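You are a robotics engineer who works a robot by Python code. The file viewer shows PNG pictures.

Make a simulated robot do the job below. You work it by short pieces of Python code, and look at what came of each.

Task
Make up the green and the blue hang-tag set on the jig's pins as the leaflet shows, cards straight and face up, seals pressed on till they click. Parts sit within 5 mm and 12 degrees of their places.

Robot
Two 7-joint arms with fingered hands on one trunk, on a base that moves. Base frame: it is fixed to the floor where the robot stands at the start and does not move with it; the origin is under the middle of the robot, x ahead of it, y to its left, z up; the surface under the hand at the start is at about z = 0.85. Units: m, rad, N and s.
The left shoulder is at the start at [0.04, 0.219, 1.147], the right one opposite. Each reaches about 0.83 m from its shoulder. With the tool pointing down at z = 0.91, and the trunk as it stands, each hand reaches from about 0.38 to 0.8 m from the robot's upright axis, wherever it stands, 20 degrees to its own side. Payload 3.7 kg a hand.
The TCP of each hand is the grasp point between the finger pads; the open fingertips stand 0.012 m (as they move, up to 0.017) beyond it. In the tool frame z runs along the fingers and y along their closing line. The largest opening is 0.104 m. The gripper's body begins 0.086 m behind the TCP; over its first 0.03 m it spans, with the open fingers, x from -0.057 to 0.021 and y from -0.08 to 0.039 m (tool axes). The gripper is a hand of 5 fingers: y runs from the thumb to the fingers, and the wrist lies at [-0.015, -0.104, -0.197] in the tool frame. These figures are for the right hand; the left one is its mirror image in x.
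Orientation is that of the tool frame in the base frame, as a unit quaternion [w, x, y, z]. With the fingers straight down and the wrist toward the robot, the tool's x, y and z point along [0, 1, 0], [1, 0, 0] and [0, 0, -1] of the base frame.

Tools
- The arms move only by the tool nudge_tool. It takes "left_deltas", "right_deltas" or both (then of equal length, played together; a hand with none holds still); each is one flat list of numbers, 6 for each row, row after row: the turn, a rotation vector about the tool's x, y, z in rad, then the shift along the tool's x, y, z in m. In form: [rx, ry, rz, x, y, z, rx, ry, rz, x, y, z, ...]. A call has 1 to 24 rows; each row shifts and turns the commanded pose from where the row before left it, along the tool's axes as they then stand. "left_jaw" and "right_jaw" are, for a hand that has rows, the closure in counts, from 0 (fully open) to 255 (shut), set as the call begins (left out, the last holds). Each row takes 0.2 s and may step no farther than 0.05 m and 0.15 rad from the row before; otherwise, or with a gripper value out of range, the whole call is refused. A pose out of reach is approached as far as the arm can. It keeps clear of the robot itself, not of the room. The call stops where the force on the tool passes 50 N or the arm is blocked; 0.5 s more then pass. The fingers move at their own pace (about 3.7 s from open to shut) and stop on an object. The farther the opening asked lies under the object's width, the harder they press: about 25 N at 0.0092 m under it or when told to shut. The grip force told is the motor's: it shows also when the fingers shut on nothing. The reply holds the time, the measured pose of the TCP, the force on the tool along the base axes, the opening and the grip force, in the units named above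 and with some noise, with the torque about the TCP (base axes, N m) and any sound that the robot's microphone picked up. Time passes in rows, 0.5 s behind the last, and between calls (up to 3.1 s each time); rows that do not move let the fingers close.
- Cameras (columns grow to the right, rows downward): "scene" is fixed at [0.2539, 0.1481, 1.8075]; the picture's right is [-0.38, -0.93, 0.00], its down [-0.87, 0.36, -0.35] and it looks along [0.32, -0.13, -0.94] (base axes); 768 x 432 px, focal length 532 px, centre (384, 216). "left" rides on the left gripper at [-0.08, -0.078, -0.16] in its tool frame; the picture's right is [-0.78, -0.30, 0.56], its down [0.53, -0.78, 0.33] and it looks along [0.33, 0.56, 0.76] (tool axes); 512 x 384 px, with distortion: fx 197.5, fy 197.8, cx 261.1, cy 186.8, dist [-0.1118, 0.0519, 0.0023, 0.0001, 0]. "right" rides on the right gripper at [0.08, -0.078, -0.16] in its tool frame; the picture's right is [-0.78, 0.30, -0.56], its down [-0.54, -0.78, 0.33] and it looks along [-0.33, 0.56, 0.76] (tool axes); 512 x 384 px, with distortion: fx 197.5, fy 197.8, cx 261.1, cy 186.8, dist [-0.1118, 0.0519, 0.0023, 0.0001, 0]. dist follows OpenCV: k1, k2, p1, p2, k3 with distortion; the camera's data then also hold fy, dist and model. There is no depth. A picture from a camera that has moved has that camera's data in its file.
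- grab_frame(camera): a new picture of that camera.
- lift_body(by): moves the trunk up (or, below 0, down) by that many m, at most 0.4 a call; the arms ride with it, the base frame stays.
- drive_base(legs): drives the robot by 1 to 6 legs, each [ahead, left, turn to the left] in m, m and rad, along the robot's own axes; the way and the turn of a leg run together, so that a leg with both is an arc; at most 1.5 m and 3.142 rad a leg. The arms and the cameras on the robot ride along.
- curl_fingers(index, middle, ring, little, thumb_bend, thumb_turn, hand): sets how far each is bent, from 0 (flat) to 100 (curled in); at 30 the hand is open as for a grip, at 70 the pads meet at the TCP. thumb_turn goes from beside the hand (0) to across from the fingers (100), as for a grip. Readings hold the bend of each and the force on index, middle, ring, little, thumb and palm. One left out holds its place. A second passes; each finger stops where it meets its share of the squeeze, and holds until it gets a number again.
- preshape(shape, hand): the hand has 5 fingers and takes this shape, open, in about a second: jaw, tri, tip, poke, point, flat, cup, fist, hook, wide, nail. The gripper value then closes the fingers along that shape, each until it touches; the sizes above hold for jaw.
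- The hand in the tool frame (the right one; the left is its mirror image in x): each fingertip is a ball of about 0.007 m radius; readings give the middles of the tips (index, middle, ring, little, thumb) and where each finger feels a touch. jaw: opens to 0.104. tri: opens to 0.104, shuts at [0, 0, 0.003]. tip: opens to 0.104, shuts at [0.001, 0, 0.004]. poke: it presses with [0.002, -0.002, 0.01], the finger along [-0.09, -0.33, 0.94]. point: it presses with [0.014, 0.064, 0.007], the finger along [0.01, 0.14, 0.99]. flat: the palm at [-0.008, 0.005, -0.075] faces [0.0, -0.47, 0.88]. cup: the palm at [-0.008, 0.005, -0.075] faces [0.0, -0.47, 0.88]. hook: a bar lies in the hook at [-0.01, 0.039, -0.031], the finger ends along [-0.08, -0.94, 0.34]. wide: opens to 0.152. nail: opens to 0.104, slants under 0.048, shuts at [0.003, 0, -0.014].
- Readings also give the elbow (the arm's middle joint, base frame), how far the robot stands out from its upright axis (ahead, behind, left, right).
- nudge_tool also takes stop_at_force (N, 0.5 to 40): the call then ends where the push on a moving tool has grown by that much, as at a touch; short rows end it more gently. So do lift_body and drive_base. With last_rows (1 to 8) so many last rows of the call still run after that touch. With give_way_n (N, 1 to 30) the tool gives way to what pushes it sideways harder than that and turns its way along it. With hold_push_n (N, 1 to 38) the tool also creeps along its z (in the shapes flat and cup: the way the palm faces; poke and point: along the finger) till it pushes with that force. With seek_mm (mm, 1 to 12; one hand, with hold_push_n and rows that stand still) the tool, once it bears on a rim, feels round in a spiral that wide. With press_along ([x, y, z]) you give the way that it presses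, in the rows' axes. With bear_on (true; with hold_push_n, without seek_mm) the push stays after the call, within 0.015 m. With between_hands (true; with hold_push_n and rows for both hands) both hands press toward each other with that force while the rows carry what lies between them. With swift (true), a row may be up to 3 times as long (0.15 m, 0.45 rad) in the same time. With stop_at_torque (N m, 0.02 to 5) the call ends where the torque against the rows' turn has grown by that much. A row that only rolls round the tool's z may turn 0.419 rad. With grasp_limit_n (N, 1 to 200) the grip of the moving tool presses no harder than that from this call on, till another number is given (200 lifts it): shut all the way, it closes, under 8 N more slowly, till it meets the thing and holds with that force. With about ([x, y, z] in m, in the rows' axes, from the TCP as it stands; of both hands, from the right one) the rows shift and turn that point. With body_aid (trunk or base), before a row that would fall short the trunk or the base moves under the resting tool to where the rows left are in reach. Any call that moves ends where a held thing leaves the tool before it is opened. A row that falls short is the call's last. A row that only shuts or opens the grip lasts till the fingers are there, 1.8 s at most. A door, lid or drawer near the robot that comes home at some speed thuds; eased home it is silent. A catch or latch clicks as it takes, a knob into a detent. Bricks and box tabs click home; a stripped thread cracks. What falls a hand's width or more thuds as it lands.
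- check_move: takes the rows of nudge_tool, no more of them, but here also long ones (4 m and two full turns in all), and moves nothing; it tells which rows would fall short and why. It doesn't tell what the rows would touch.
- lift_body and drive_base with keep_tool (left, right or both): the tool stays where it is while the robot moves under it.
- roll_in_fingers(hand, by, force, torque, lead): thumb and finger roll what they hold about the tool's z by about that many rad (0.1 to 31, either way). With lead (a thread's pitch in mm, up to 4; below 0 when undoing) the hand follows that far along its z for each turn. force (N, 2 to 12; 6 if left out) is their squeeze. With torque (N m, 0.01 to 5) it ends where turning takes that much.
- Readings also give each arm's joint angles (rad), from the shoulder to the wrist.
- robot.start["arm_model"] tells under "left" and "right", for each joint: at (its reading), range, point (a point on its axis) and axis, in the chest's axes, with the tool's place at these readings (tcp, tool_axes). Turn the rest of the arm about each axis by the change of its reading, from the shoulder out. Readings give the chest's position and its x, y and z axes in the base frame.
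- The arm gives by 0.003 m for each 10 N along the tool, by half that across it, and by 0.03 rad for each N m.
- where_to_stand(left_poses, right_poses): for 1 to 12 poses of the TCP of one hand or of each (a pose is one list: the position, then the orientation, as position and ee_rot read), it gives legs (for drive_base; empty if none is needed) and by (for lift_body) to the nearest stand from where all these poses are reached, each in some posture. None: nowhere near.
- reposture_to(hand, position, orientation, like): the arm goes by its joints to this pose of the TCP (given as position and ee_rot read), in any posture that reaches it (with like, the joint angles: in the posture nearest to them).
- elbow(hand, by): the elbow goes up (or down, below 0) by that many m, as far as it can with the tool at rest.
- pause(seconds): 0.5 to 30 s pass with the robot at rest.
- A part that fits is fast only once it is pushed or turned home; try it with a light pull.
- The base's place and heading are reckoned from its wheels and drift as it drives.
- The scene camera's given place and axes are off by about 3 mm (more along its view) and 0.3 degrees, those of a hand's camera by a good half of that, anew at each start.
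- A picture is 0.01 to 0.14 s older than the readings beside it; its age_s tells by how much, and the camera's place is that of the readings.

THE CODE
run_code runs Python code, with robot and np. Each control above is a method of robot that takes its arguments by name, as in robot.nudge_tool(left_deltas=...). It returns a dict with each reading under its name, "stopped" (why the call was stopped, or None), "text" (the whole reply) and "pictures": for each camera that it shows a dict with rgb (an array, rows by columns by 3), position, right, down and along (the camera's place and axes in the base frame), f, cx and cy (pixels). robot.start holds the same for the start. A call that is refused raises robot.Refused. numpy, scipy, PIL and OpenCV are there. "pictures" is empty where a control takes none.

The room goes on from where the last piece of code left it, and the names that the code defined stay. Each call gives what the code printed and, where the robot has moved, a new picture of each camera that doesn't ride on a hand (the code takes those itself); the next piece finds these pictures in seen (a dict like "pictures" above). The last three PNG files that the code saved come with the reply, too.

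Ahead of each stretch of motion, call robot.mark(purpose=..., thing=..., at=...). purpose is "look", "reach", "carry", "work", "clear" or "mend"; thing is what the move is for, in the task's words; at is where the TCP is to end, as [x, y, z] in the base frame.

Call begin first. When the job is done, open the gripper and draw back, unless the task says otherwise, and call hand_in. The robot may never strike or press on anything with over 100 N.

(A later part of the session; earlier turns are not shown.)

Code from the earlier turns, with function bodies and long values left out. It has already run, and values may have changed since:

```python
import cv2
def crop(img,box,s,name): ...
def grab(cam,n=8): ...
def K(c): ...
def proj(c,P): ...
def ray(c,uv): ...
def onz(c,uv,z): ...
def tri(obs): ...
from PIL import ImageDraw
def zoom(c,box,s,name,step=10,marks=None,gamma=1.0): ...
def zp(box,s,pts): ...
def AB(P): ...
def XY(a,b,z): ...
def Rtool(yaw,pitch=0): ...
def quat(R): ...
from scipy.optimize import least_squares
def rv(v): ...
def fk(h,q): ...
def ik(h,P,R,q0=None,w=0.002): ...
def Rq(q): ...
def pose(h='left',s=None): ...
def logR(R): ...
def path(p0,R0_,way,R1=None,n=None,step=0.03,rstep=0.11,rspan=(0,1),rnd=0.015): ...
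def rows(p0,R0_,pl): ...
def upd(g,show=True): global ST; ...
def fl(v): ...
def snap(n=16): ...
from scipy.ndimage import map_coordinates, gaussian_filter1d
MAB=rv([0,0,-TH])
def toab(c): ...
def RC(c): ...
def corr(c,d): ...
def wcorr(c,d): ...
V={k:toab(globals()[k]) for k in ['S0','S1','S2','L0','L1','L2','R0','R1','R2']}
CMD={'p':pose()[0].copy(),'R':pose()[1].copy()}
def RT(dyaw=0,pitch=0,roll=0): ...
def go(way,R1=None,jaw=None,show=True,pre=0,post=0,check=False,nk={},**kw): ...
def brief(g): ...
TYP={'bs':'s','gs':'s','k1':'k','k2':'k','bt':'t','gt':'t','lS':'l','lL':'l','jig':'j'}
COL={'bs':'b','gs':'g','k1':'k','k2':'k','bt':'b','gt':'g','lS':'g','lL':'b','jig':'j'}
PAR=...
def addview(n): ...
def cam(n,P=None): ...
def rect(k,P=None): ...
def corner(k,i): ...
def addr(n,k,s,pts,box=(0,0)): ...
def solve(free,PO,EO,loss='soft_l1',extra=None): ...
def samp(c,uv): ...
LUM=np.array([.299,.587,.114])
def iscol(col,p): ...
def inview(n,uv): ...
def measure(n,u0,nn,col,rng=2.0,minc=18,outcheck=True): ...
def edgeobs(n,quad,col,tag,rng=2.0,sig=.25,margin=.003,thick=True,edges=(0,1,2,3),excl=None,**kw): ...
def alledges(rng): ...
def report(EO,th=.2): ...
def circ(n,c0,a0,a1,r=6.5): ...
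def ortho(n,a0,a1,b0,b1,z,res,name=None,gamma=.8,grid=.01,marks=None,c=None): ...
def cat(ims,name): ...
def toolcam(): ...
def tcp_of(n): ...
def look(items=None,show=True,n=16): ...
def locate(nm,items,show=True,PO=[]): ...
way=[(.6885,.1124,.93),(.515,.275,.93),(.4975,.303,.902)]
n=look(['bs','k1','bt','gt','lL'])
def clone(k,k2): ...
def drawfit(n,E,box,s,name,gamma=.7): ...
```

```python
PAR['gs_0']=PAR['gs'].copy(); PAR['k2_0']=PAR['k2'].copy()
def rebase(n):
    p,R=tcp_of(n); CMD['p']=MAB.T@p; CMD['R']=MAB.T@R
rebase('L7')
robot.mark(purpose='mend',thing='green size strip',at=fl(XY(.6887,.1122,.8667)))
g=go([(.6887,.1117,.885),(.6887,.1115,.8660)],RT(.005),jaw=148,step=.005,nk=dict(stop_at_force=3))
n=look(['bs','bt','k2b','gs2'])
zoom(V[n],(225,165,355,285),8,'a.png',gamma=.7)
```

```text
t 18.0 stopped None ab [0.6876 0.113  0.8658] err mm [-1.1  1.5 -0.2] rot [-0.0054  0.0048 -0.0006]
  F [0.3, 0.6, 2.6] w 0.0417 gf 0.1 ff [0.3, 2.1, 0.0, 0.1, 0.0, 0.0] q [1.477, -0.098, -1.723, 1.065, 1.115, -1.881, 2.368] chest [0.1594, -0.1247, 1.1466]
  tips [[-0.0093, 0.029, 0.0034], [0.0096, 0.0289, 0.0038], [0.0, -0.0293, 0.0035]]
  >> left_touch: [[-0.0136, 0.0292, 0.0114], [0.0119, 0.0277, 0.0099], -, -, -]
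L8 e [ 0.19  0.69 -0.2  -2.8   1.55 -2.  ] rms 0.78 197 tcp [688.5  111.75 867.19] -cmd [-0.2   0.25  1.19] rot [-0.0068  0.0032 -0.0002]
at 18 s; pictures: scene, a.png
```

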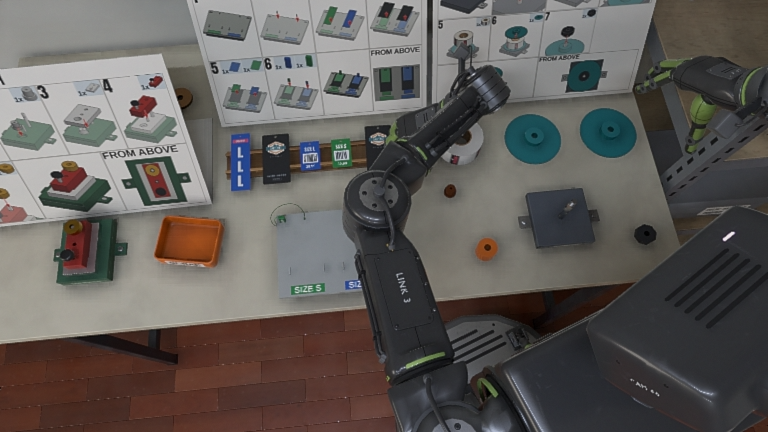

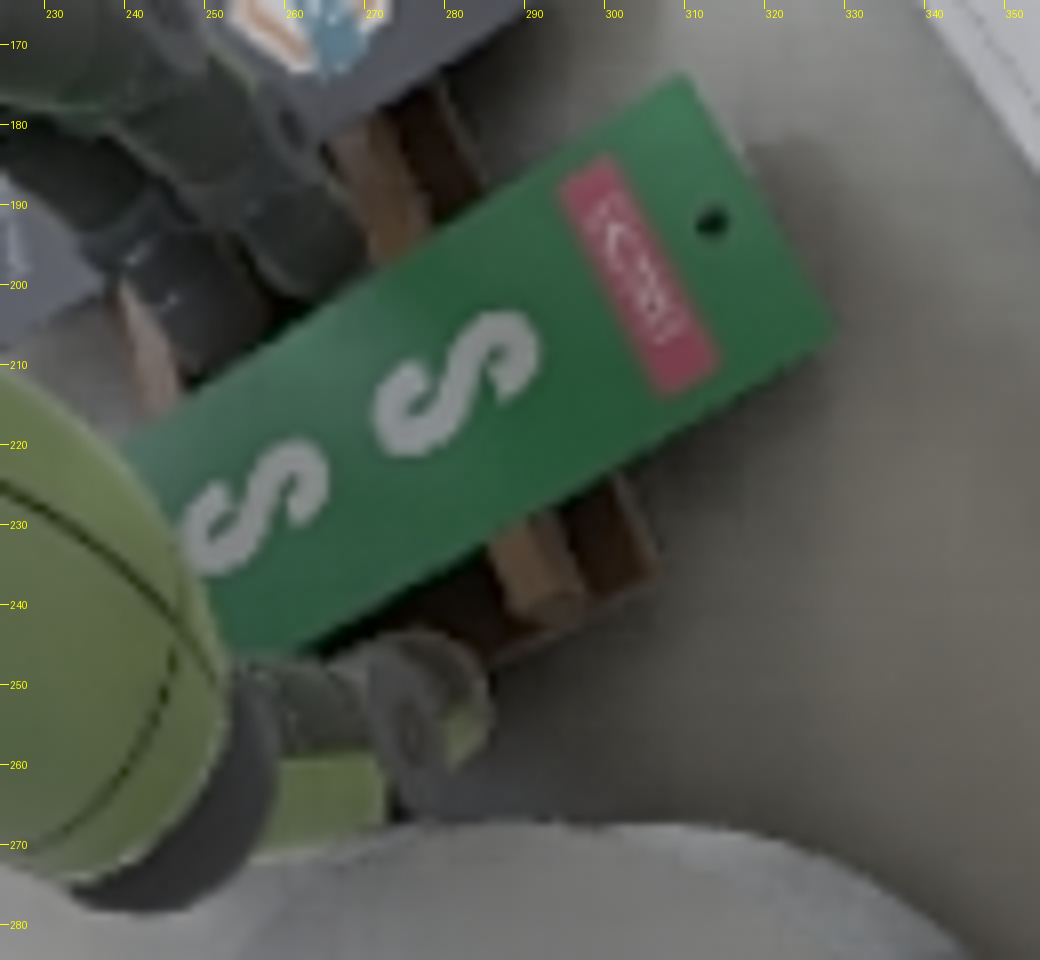

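```python
g=go([(.6887,.1115,.8666)],RT(.005),n=1,post=2,jaw=165,nk=dict(grasp_limit_n=2))
n=look(['bs','bt','k2b'])
zoom(V[n],(225,165,355,285),8,'a.png',gamma=.7)
```

```text
t 19.6 stopped None ab [0.688  0.1133 0.8659] err mm [-0.7  1.8 -0.7] rot [-0.0034  0.0045 -0.0006]
  F [-0.3, 0.3, 0.7] w 0.0387 gf 1.8 ff [0.5, 0.0, 0.1, 0.0, 0.7, 0.0] q [1.477, -0.096, -1.723, 1.063, 1.115, -1.881, 2.367] chest [0.1595, -0.1248, 1.1465]
  tips [[-0.0076, 0.0272, 0.0038], [0.0088, 0.0267, 0.0034], [0.0001, -0.0241, 0.0029]]
  >> left_mean force: [-0.04, -0.02, 0.89]
  >> left_touch: [[-0.0124, 0.0271, 0.0107], -, -, -, [-0.001, -0.025, 0.0089]]
  >> right_mean force: [-0.03, -0.03, -0.1]
L9 e [ 0.17 -0.26 -0.78 -4.35  1.39 -0.35] rms 0.87 147 tcp [688.83 112.12 866.71] -cmd [0.13 0.62 0.11] rot [-0.0075  0.002   0.0001]
at 20 s; pictures: scene, a.png
```

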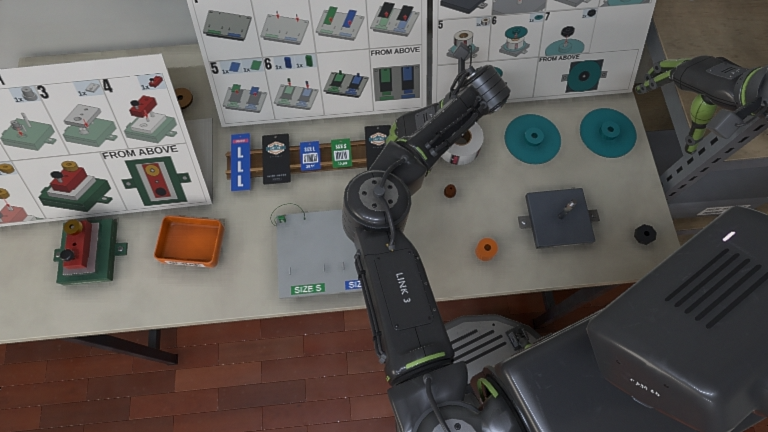

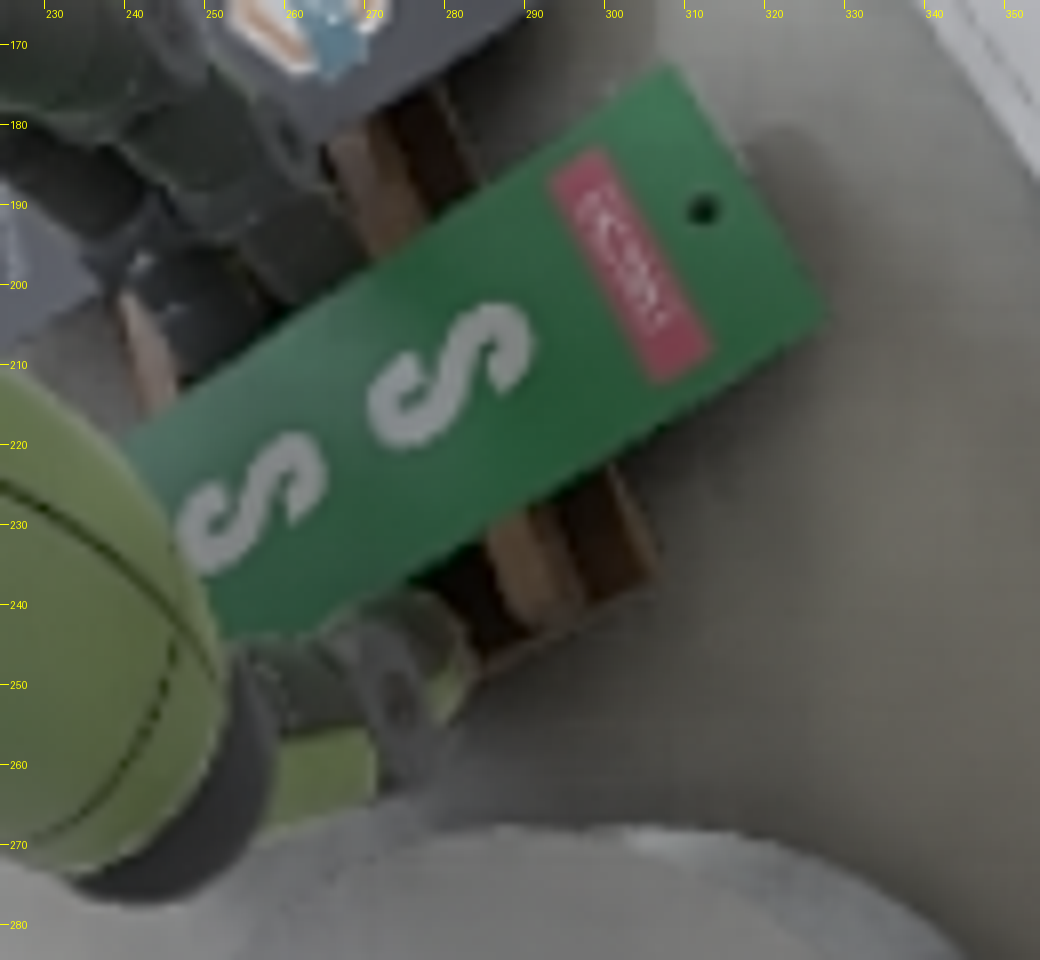

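```python
g=go([(.6887,.1115,.8668)],RT(.005),n=1,post=1,nk=dict(grasp_limit_n=4))
n=look(['bs','bt','k2b'])
zoom(V[n],(225,165,355,285),8,'a.png',gamma=.7)
```

```text
t 20.5 stopped None ab [0.6895 0.1121 0.8671] err mm [0.8 0.6 0.3] rot [-0.0014  0.0043 -0.0006]
  F [-0.6, -0.2, -0.1] w 0.0335 gf 1.6 ff [0.0, 0.0, 0.0, 0.0, 0.4, 0.1] q [1.478, -0.096, -1.721, 1.063, 1.117, -1.88, 2.365] chest [0.1595, -0.1249, 1.1465]
  tips [[-0.0078, 0.0252, 0.0042], [0.0092, 0.0244, 0.0045], [0.0001, -0.0215, 0.0026]]
  >> left_touch: [-, -, -, -, [-0.004, -0.0225, 0.0104]]
L10 e [-0.06 -0.16 -0.7  -4.38  1.18 -0.72] rms 0.84 144 tcp [688.97 112.3  867.06] -cmd [0.27 0.8  0.26] rot [-0.0061  0.0023  0.0003]
at 20 s; pictures: scene, a.png
```

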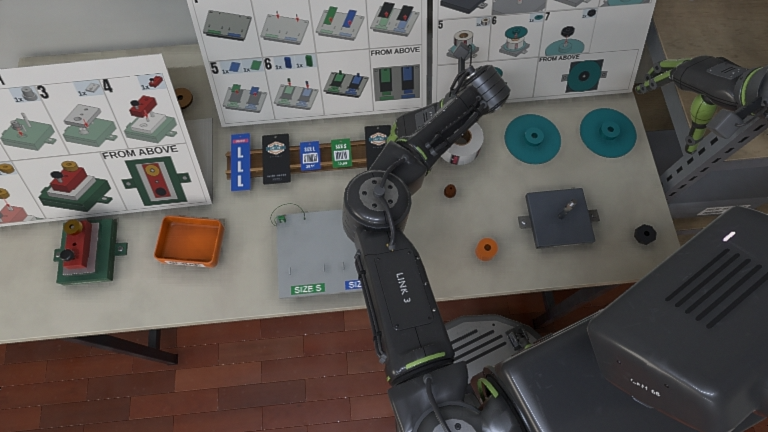

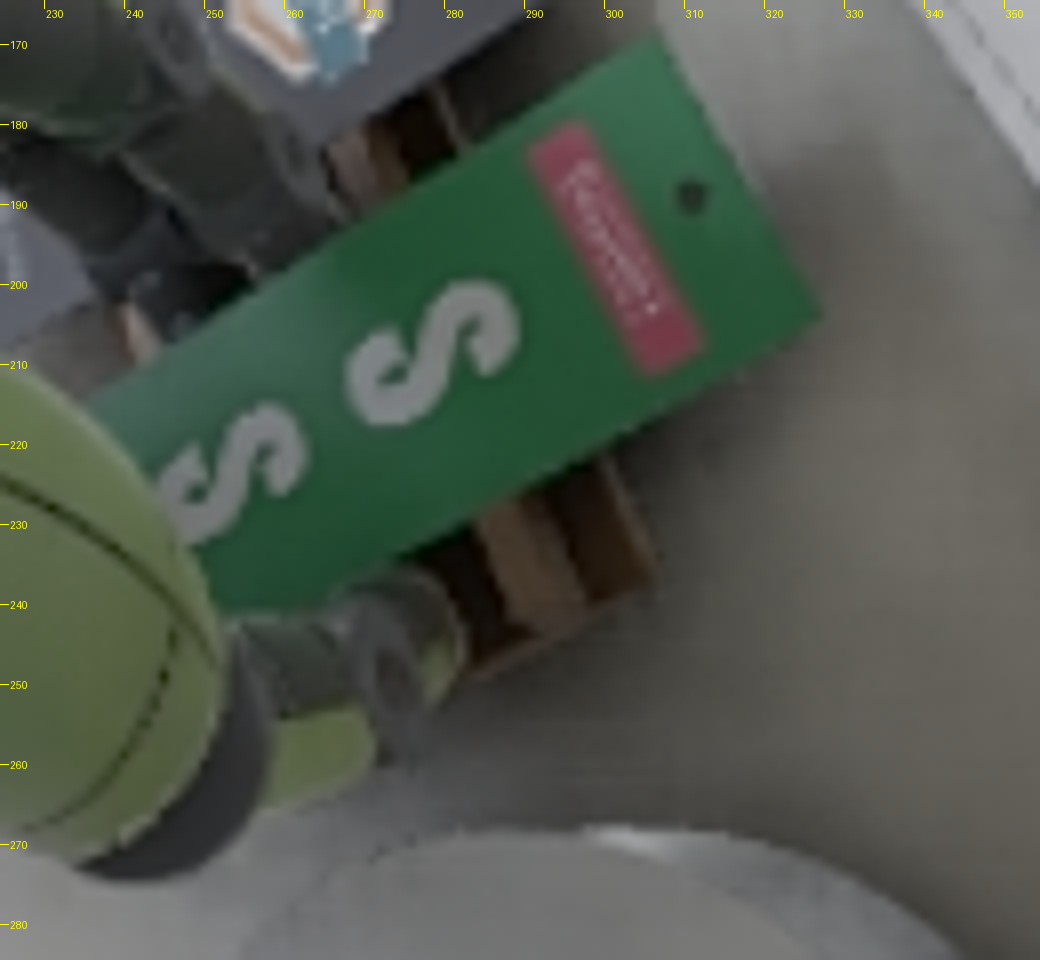

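```python
HOLE=.0056
TPL={}
def mktpl(name,n,k,T=None):
    L,W=PAR['d'+TYP[k]]
    A,B=np.meshgrid(np.arange(-L/2+.003,L/2-.002,.0007),np.arange(-W/2+.0025,W/2-.0024,.0007),indexing='ij')
    q=np.c_[A.ravel(),B.ravel(),np.zeros(A.size)]; q=q[np.hypot(q[:,0]-(L/2-HOLE),q[:,1])>.004]
    X=q@rv([0,0,PAR[k][2]]).T+[PAR[k][0],PAR[k][1],PAR['zc'][0]]; uv=proj(cam(n),X); ok=inview(n,uv)
    TPL[name]=dict(q=q[ok],y=samp(V[n],uv[ok])@LUM,L=L,W=W,col=COL[k])
TOOLR=np.array([[-1,0,0],[0,1,0],[0,0,-1.]])   # card axes (far, left, up) in the tool frame
def cardpts(x,q): return (q@rv(x[3:6]).T+x[:3])@TOOLR.T
HM2=np.zeros((384,512),np.uint8)
cv2.fillPoly(HM2,[np.array([(0,236),(80,224),(150,170),(190,144),(224,150),(224,200),(243,215),(253,236),(262,234),(276,232),(288,245),(284,278),(255,286),(196,265),(160,330),(140,384),(0,384)])],1)
def inhand(n,name,x0=None,show=True,mask=None,pic=None):
    T=TPL[name]; tc=toolcam(); V['LH']={**tc,'rgb':V[n]['rgb'],'f32':V[n]['f32'],'HM':HM2 if mask is None else mask}
    x=np.array([0,0,0,0,0,0.]) if x0 is None else np.array(x0,float)
    quad=np.array([[T['L'],T['W'],0],[T['L'],-T['W'],0],[-T['L'],-T['W'],0],[-T['L'],T['W'],0]])/2
    Yim=V[n]['f32']@LUM
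    def photo(x,q,y,img=None):
        uv=proj(tc,cardpts(x,q)); v=(samp(V[n],uv)@LUM) if img is None else map_coordinates(img,[uv[:,1],uv[:,0]],order=1)
        a=q[:,0]*30;b=q[:,1]*30; B=np.c_[np.ones(len(q)),a,b,a*a,a*b,b*b,y,y*a,y*b]
        return v-B@np.linalg.lstsq(B,v,rcond=None)[0],v
    if x0 is None:
        best=None
        for da in np.arange(-.008,.0081,.001):
            for db in np.arange(-.008,.0081,.001):
                xx=x+[da,db,0,0,0,0]; ok=inview('LH',proj(tc,cardpts(xx,T['q'])))
                r,v=photo(xx,T['q'][ok][::3],T['y'][ok][::3],Yim); sc=r.std()/v.std()
                if best is None or sc<best[0]: best=(sc,xx)
        x=best[1]
    global cam
    cam0=cam; cam=lambda nn,P=None: tc if nn=='LH' else cam0(nn,P)
    try:
        for it,rng in enumerate((None,2.,1.)):
            ok=inview('LH',proj(tc,cardpts(x,T['q']))); q=T['q'][ok]; y=T['y'][ok]
            PAR['h']=x; E=[] if rng is None else edgeobs('LH',lambda P:cardpts(P['h'],quad),T['col'],name,rng,sig=.3,minc=10)
            def f(x):
                r=[photo(x,q,y)[0]/12]
                for _,fn,uv,nn,s,tag in E: r.append(((proj(tc,fn({**PAR,'h':x}))-uv)*nn).sum(1)/s)
                r.append(x/[.005,.005,.005,.15,.15,.1]); return np.concatenate(r)
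            s=least_squares(f,x,x_scale=[.001]*3+[.02]*3,loss='soft_l1'); x=s.x
        sd=np.sqrt(np.diag(np.linalg.inv(s.jac.T@s.jac))); PAR['h']=x
        hole=cardpts(x,np.array([[T['L']/2-HOLE,0,0]]))[0]
        if pic:
            im=drawfit('LH',E,(225,155,355,285),8,None); d=ImageDraw.Draw(im); u,v=proj(tc,hole)[0]; X=(u-225+.5)*8;Y=(v-155+.5)*8; d.line([X-5,Y,X+5,Y],fill='red'); d.line([X,Y-5,X,Y+5],fill='red'); im.save(pic)
    finally: cam=cam0
    PAR.pop('h')
    if show: print(name,'in hand mm',np.round(x[:3]*1e3,2),'roll,pitch(far down+),yaw deg',np.round(np.degrees(x[3:]),1),'sd',np.round(sd[:3]*1e3,2),np.round(np.degrees(sd[3:]),1),'hole tool',np.round(hole*1e3,2),'px',proj(tc,hole)[0],'photo rms',round(photo(x,q,y)[0].std(),1),[len(e[2]) for e in E])
    return x,hole
mktpl('gs','L4','gs')
for nn in ('L5','L6','L8','L9'): inhand(nn,'gs')
x,hole=inhand('L10','gs',pic='a.png')
```

```text
gs in hand mm [-1.14  1.11 -4.31] roll,pitch(far down+),yaw deg [-0.5 -0.1 -0.1] sd [0.12 0.14 0.27] [0.3 0.3 0.2] hole tool [-54.97   1.02   4.19] px [313.6212 193.5397] photo rms 4.4 [7, 29, 34]
gs in hand mm [-0.61 -0.83 -3.91] roll,pitch(far down+),yaw deg [-1.   0.3  1.1] sd [0.1  0.12 0.23] [0.3 0.3 0.1] hole tool [-55.48   0.27   4.25] px [314.5017 193.9278] photo rms 3.9 [8, 30, 26]
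gs in hand mm [-0.45  0.65 -2.2 ] roll,pitch(far down+),yaw deg [-0.4  0.2  0.6] sd [0.13 0.14 0.28] [0.3 0.3 0.2] hole tool [-55.65   1.21   2.35] px [313.4663 192.3267] photo rms 4.8 [7, 31, 30]
gs in hand mm [-0.75  1.61 -2.41] roll,pitch(far down+),yaw deg [-0.1 -0.4  1.3] sd [0.13 0.15 0.28] [0.3 0.3 0.2] hole tool [-55.34   2.91   2.03] px [312.2009 190.8789] photo rms 4.8 [9, 31, 27]
gs in hand mm [0.24 3.56 2.5 ] roll,pitch(far down+),yaw deg [10.9 -2.2 -1.7] sd [0.11 0.12 0.22] [0.5 0.3 0.1] hole tool [-56.27   1.69  -4.48] px [311.0919 189.0245] photo rms 5.1 [16, 24, 40]
at 20 s; pictures: a.png
```

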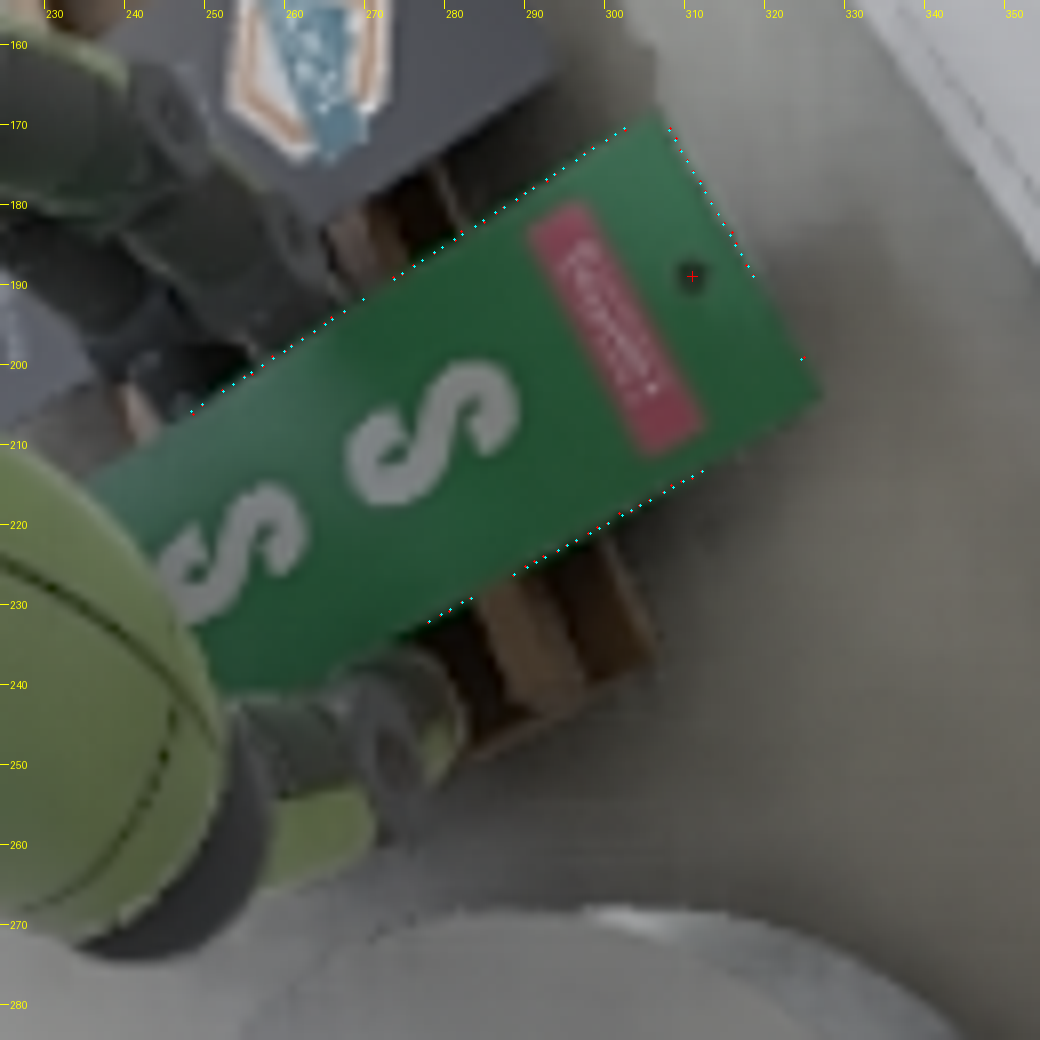

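```python
robot.mark(purpose='carry',thing='green size strip',at=fl(XY(.4955,.3325,.892)))
g=go([(.6887,.1115,.876)],RT(.005),n=4)
print(g['left_bend'])
n=look(['bs','bt','k2b'])
x,hole=inhand(n,'gs',pic='a.png')
```

```text
t 21.1 stopped stopped in row 2 (left hand): the held thing left the tool; the commanded pose is now the measured one ab [0.6894 0.1128 0.8688] err mm [ 0.7  1.3 -7.2] rot [-0.0034  0.0045 -0.0006]
  F [-0.1, 0.4, -0.1] w 0.0361 gf 0.0 ff [0.1, 0.1, 0.0, 0.0, 0.0, 0.0] q [1.48, -0.096, -1.719, 1.065, 1.117, -1.885, 2.365] chest [0.1596, -0.1247, 1.1465]
  tips [[-0.0079, 0.0253, 0.004], [0.0082, 0.025, 0.0036], [-0.0001, -0.0272, 0.0038]]
  >> stopped in row 2 (left hand): the held thing left the tool; the commanded pose is now the measured one
[56.0, 56.0, 96.0, 97.0, 57.0, 100.0]
L11 e [ 0.52  0.15 -0.39 -2.45  0.03  0.14] rms 0.83 147 tcp [688.91 111.54 869.81] -cmd [-0.53 -1.26  1.01] rot [-0.0025 -0.0019  0.0009]
gs in hand mm [ 0.56  2.44 -0.6 ] roll,pitch(far down+),yaw deg [10.9  0.1 -2.9] sd [0.1  0.12 0.23] [0.5 0.3 0.1] hole tool [-56.59  -0.37   0.94] px [314.6294 192.6955] photo rms 5.1 [13, 26, 33]
at 21 s; pictures: scene, a.png
```

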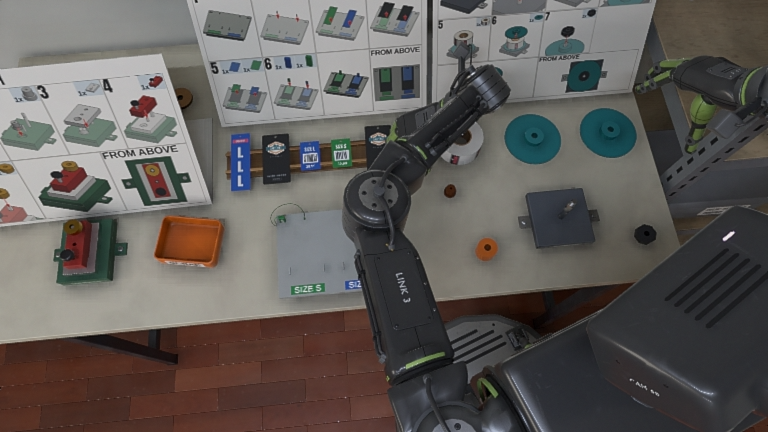

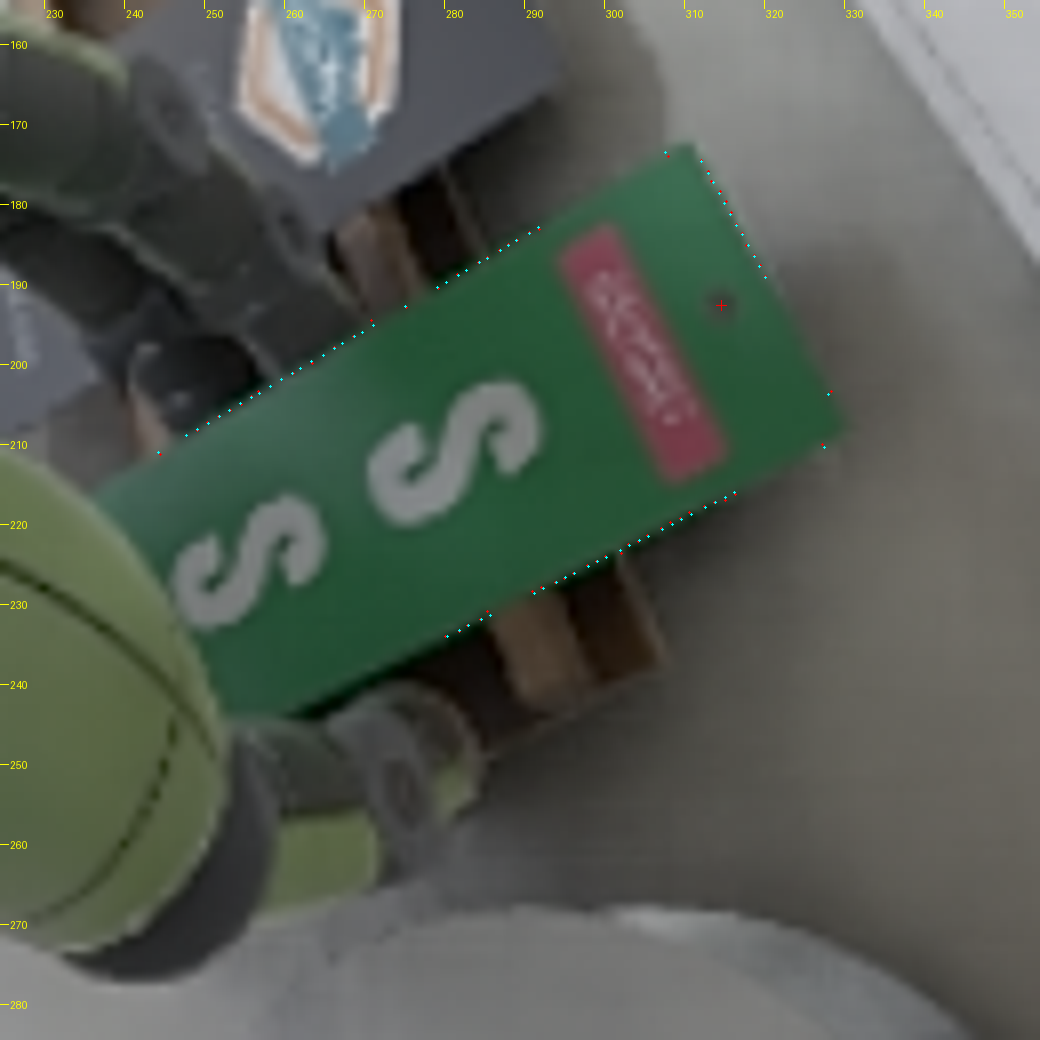

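```python
rebase('L11')
robot.mark(purpose='mend',thing='green size strip',at=fl(XY(.6887,.113,.912)))
g=go([(.6887,.114,.912)],RT(),jaw=148,pre=2,step=.012)
g=upd(robot.preshape(shape='nail',hand='left'),False); brief(g); print(g['left_bend'])
n=look(['bs','bt','gt','k2b'])
zoom(V[n],(205,140,355,310),7,'a.png',gamma=.6)
```

```text
t 23.3 stopped None ab [0.6861 0.1159 0.9123] err mm [-2.6  1.9  0.3] rot [-0.0034  0.0045 -0.0056]
  F [-0.2, 0.8, 0.3] w 0.0416 gf 0.0 ff [0.1, 0.0, 0.0, 0.0, 0.0, 0.0] q [1.546, -0.072, -1.665, 1.11, 1.143, -1.955, 2.346] chest [0.1596, -0.1247, 1.1465]
  tips [[-0.0078, 0.0289, 0.0046], [0.0091, 0.0294, 0.0043], [-0.0003, -0.0294, 0.0038]]
t 24.2 stopped None ab [0.6861 0.1159 0.9121] err mm [-2.6  1.9  0.1] rot [-0.0034  0.0045 -0.0056]
  F [0.3, 0.3, 0.0] w 0.1011 gf 0.1 ff [0.0, 0.0, 0.0, 0.0, 0.0, 0.0] q [1.545, -0.072, -1.665, 1.11, 1.143, -1.955, 2.346] chest [0.1596, -0.1247, 1.1465]
  tips [[0.0003, 0.0558, 0.003], [0.0082, -0.0043, -0.0447], [-0.0005, -0.059, 0.0027]]
[32.0, 91.0, 95.0, 96.0, 30.0, 97.0]
L12 e [-0.12  0.76 -0.73 -0.6   0.48 -0.33] rms 0.68 187 tcp [688.13 114.03 912.27] -cmd [-0.57  0.03  0.27] rot [-0.0049  0.0017 -0.0058]
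at 24 s; pictures: scene, a.png
```

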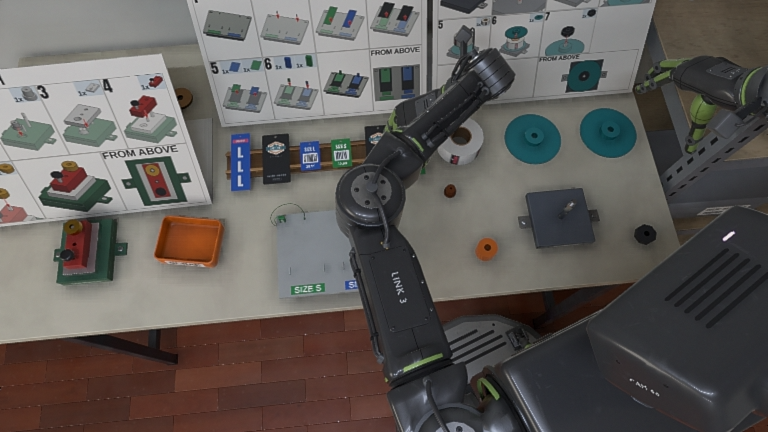

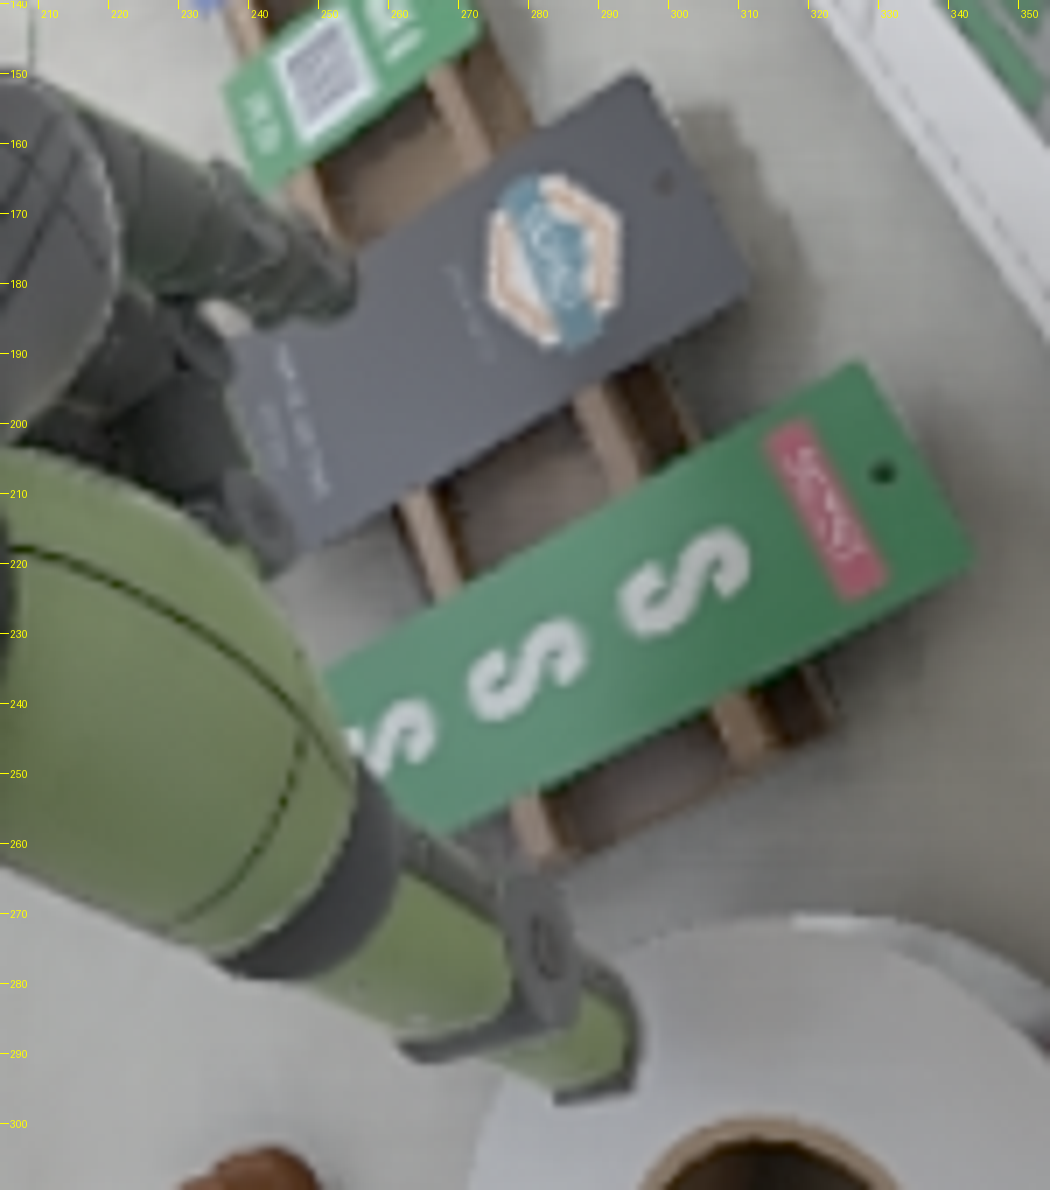

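```python
def refit(n,items,fixed,rng0=3.):
    for rng in (rng0,1.):
        E=[]
        for k in items+fixed: E+=edgeobs(n,lambda P,k=k:rect(k,P),COL[k],k,rng,sig=.35,thick=TYP[k] in 'skt')
        sd,s=solve(['e'+n]+items,[],E)
    V[n]['EO']=E
    for k in items: print(k,np.round(PAR[k]*1e3,2),np.round(sd[k]*1e3,2))
    print('tcp',np.round(tcp_of(n)[0]*1e3,2))
clone('gs2','gs3'); refit('L12',['gs3'],['bs','bt','gt','k2b'])
rebase('L12')
g=go([(PAR['gs3'][0],PAR['gs3'][1],.888)],RT(),jaw=147,pre=6,n=5,nk=dict(grasp_limit_n=200))
print(g['left_bend'])
n=look(['bs','bt','gt','k2b','gs3'])
zoom(V[n],(205,140,355,310),7,'a.png',gamma=.6,marks=proj(toolcam(),g['left_fingertips']))
R4=grab('right',16); zoom(R4,(70,20,190,140),9,'b.png',gamma=.6)
```

```text
gs3 [689.36 113.02  -9.01] [0.22 0.13 2.5 ]
tcp [688.13 114.05 912.22]
t 28.0 stopped None ab [0.6898 0.1134 0.8857] err mm [ 0.4  0.4 -2.3] rot [ 0.0056 -0.0029  0.0043]
  F [-0.3, 0.3, -0.1] w 0.044 gf 0.1 ff [0.0, 0.0, 0.0, 0.0, 0.0, 0.0] q [1.501, -0.075, -1.681, 1.1, 1.11, -1.913, 2.353] chest [0.1596, -0.1248, 1.1465]
  tips [[-0.0011, 0.0296, -0.0144], [0.0094, -0.0046, -0.0472], [-0.0012, -0.0295, -0.0145]]
[62.0, 93.0, 95.0, 96.0, 40.0, 100.0]
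L13 e [-0.63 -0.34 -0.65 -2.24  0.54  0.99] rms 0.73 236 tcp [689.73 112.76 887.45] -cmd [ 0.37 -0.26 -0.55] rot [ 0.0036 -0.0041  0.0037]
at 28 s; pictures: scene, a.png, b.png
```

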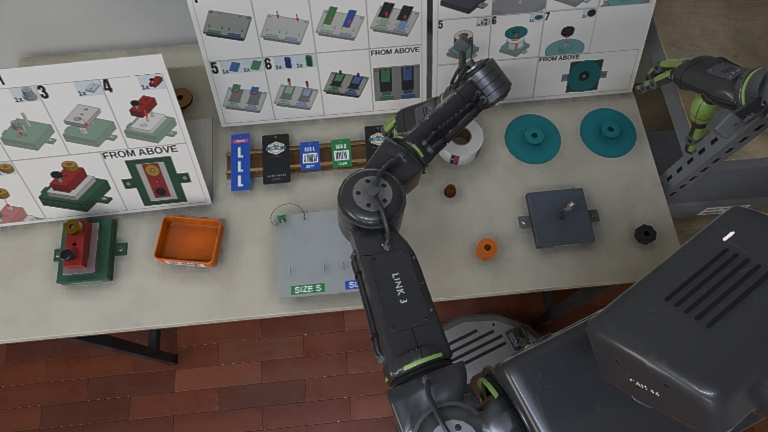

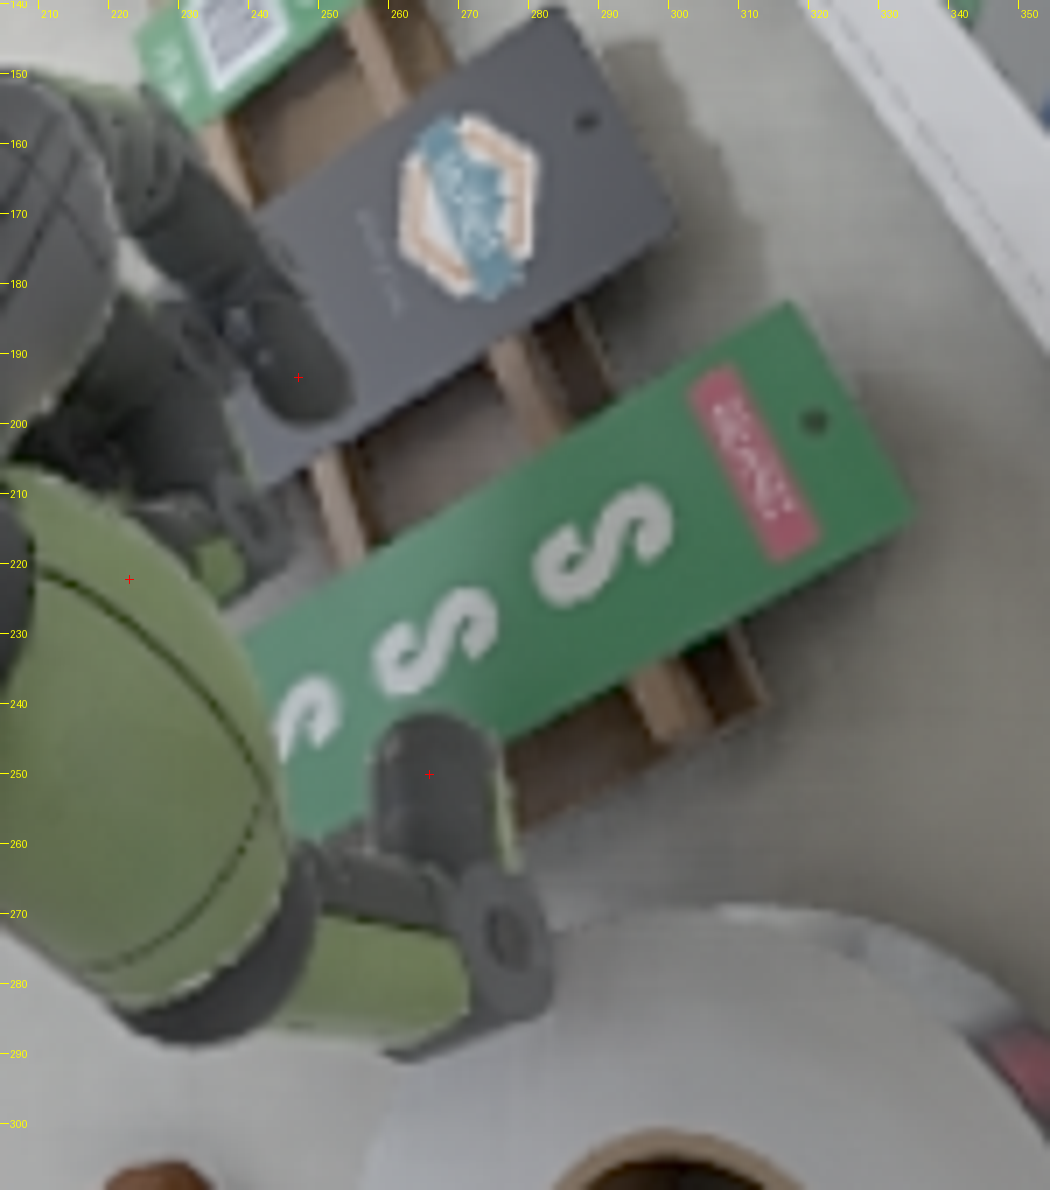

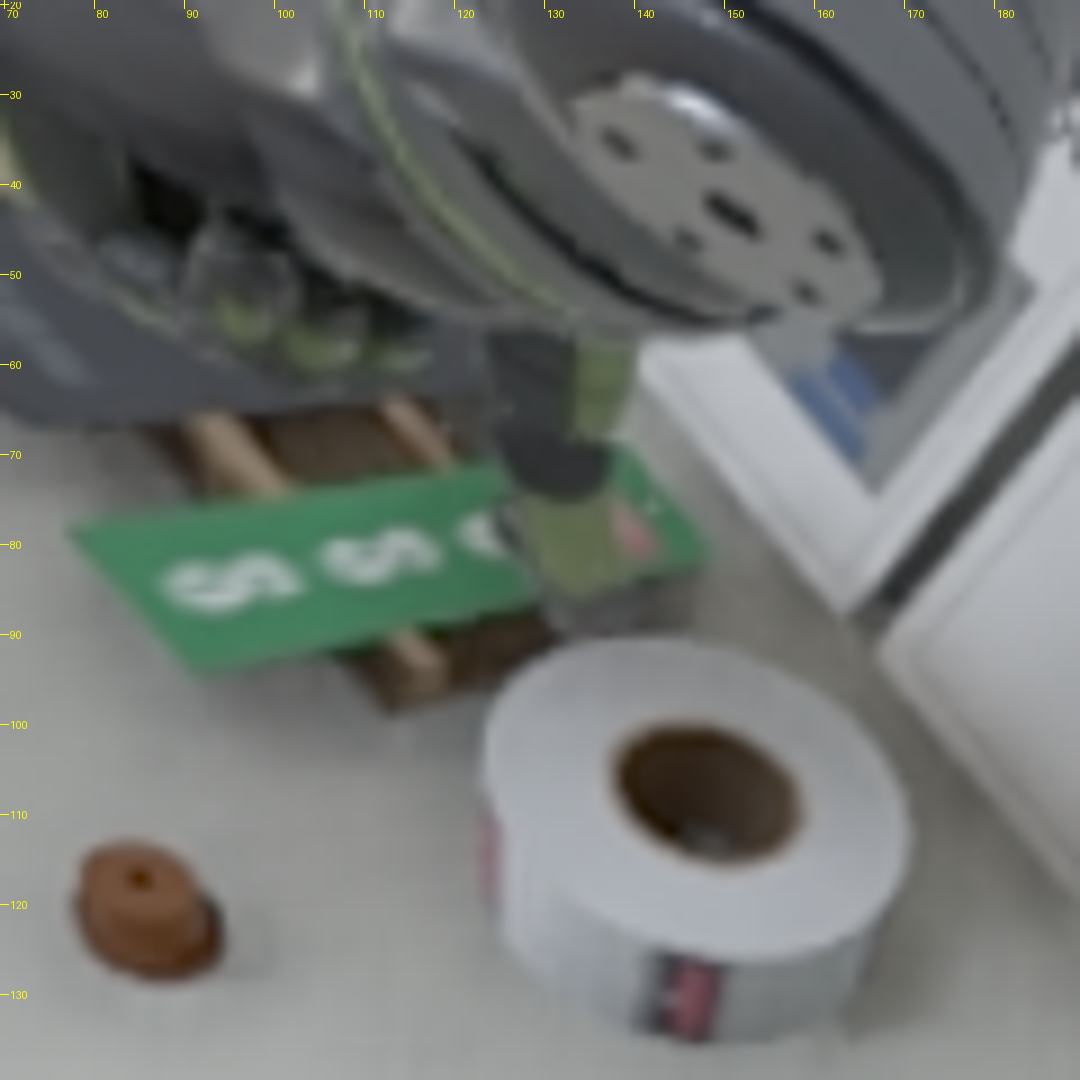

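```python
tc=toolcam()
for nm,uv,x in [('ip side',(276.7,273),-.010),('ip side',(276.7,273),-.012),('ip out',(281,285),-.010),('ip out far',(261,291),.006),('ip out far',(261,291),.004),('dip',(243,181),-.008),('pip',(228,160),-.010)]:
    d=ray(tc,uv)[0]; print(nm,tc['position']+d*(x-tc['position'][0])/d[0])
V['R4']=toab(R4); addview('R4'); PAR['eR4']=PAR['eR2'].copy()
print(tri([(cam('S1'),(460.5,135)),(cam('R2'),(148.5,107.5)),(cam('L3'),(313,335.5)),(cam('L7'),(320,329.5))]))
ortho('L7',.635,.75,-.03,.085,.889,.000125,'a.png')
cat([zoom(V['L12'],(272,268,304,304),16,None,gamma=.6),zoom(V['R2'],(216,268,248,304),16,None,gamma=.6)],'b.png')
print('leaflet',tri([(cam('S0'),(426,109)),(cam('L3'),(378,231)),(cam('R2'),(164.5,87.5))]),tri([(cam('R0'),(329,52)),(cam('R1'),(296,2))]))
print(tri([(cam('S0'),zp((190,0),5,(1153,220))),(cam('L3'),(510,76))]))
```

```text
ip side [-0.01   -0.0518 -0.0259]
ip side [-0.012  -0.0525 -0.0296]
ip out [-0.01   -0.0602 -0.0256]
ip out far [ 0.006  -0.0587 -0.0273]
ip out far [ 0.004  -0.0591 -0.0303]
dip [-0.008   0.0348 -0.0271]
pip [-0.01    0.05   -0.0455]
(array([0.6919, 0.0192, 0.8891]), [array([ 0.41, -0.08]), array([0.28, 0.21]), array([-0.23, -0.23]), array([-0.81, -1.53])])
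leaflet (array([0.7777, 0.0746, 0.8571]), [array([ 0.04, -0.72]), array([-0.26, -0.11]), array([-0.43,  0.34])]) (array([0.9203, 0.0748, 1.1106]), [array([-2.58,  2.32]), array([ 2.11, -2.63])])
(array([0.8477, 0.0856, 0.973 ]), [array([0.06, 0.69]), array([ 5.73, -4.33])])
at 28 s; pictures: a.png, b.png
```

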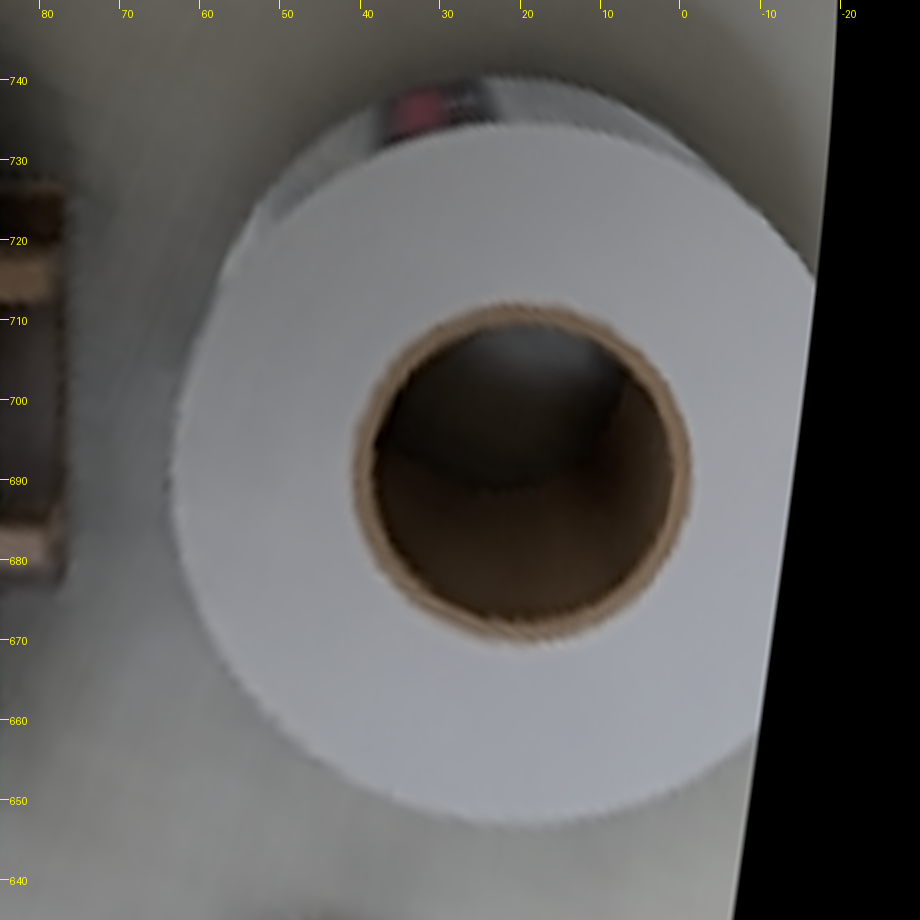

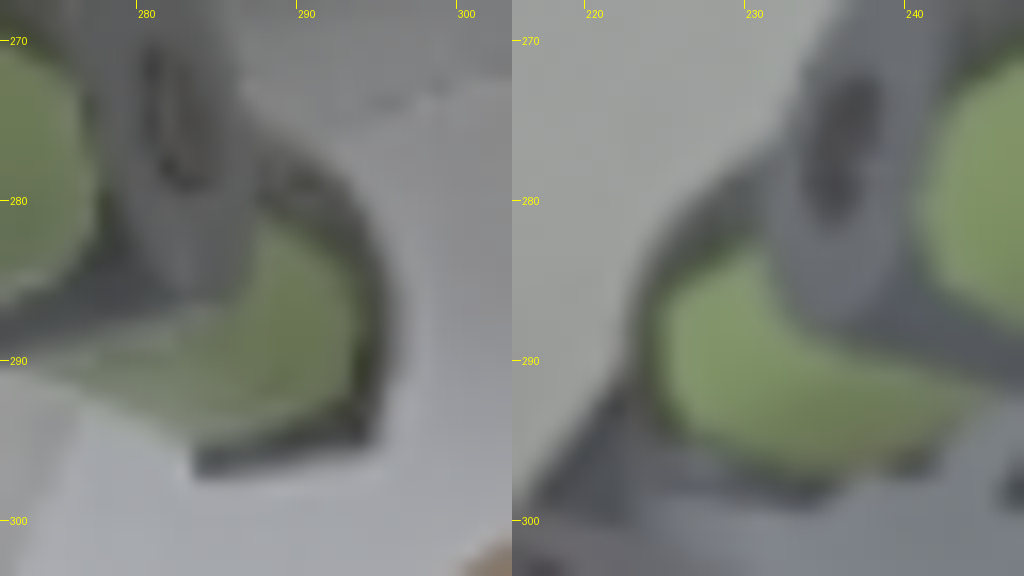

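```python
V['L13b']=toab(snap(48))
cat([zoom(V['L13b'],(230,174,262,206),18,None,gamma=.5,step=5),zoom(V['L13b'],(252,236,284,268),18,None,gamma=.5,step=5)],'a.png')
cat([zoom(V['L12'],(232,160,264,192),18,None,gamma=.5,step=5),zoom(V['L7'],(246,198,278,230),18,None,gamma=.5,step=5)],'b.png')
cat([zoom(V['R1'],(256,160,288,192),18,None,gamma=.5,step=5),zoom(V['S1'],(680,260,712,292),18,None,gamma=.5,step=5)],'c.png')
```

```text
at 28 s; pictures: a.png, b.png, c.png
```

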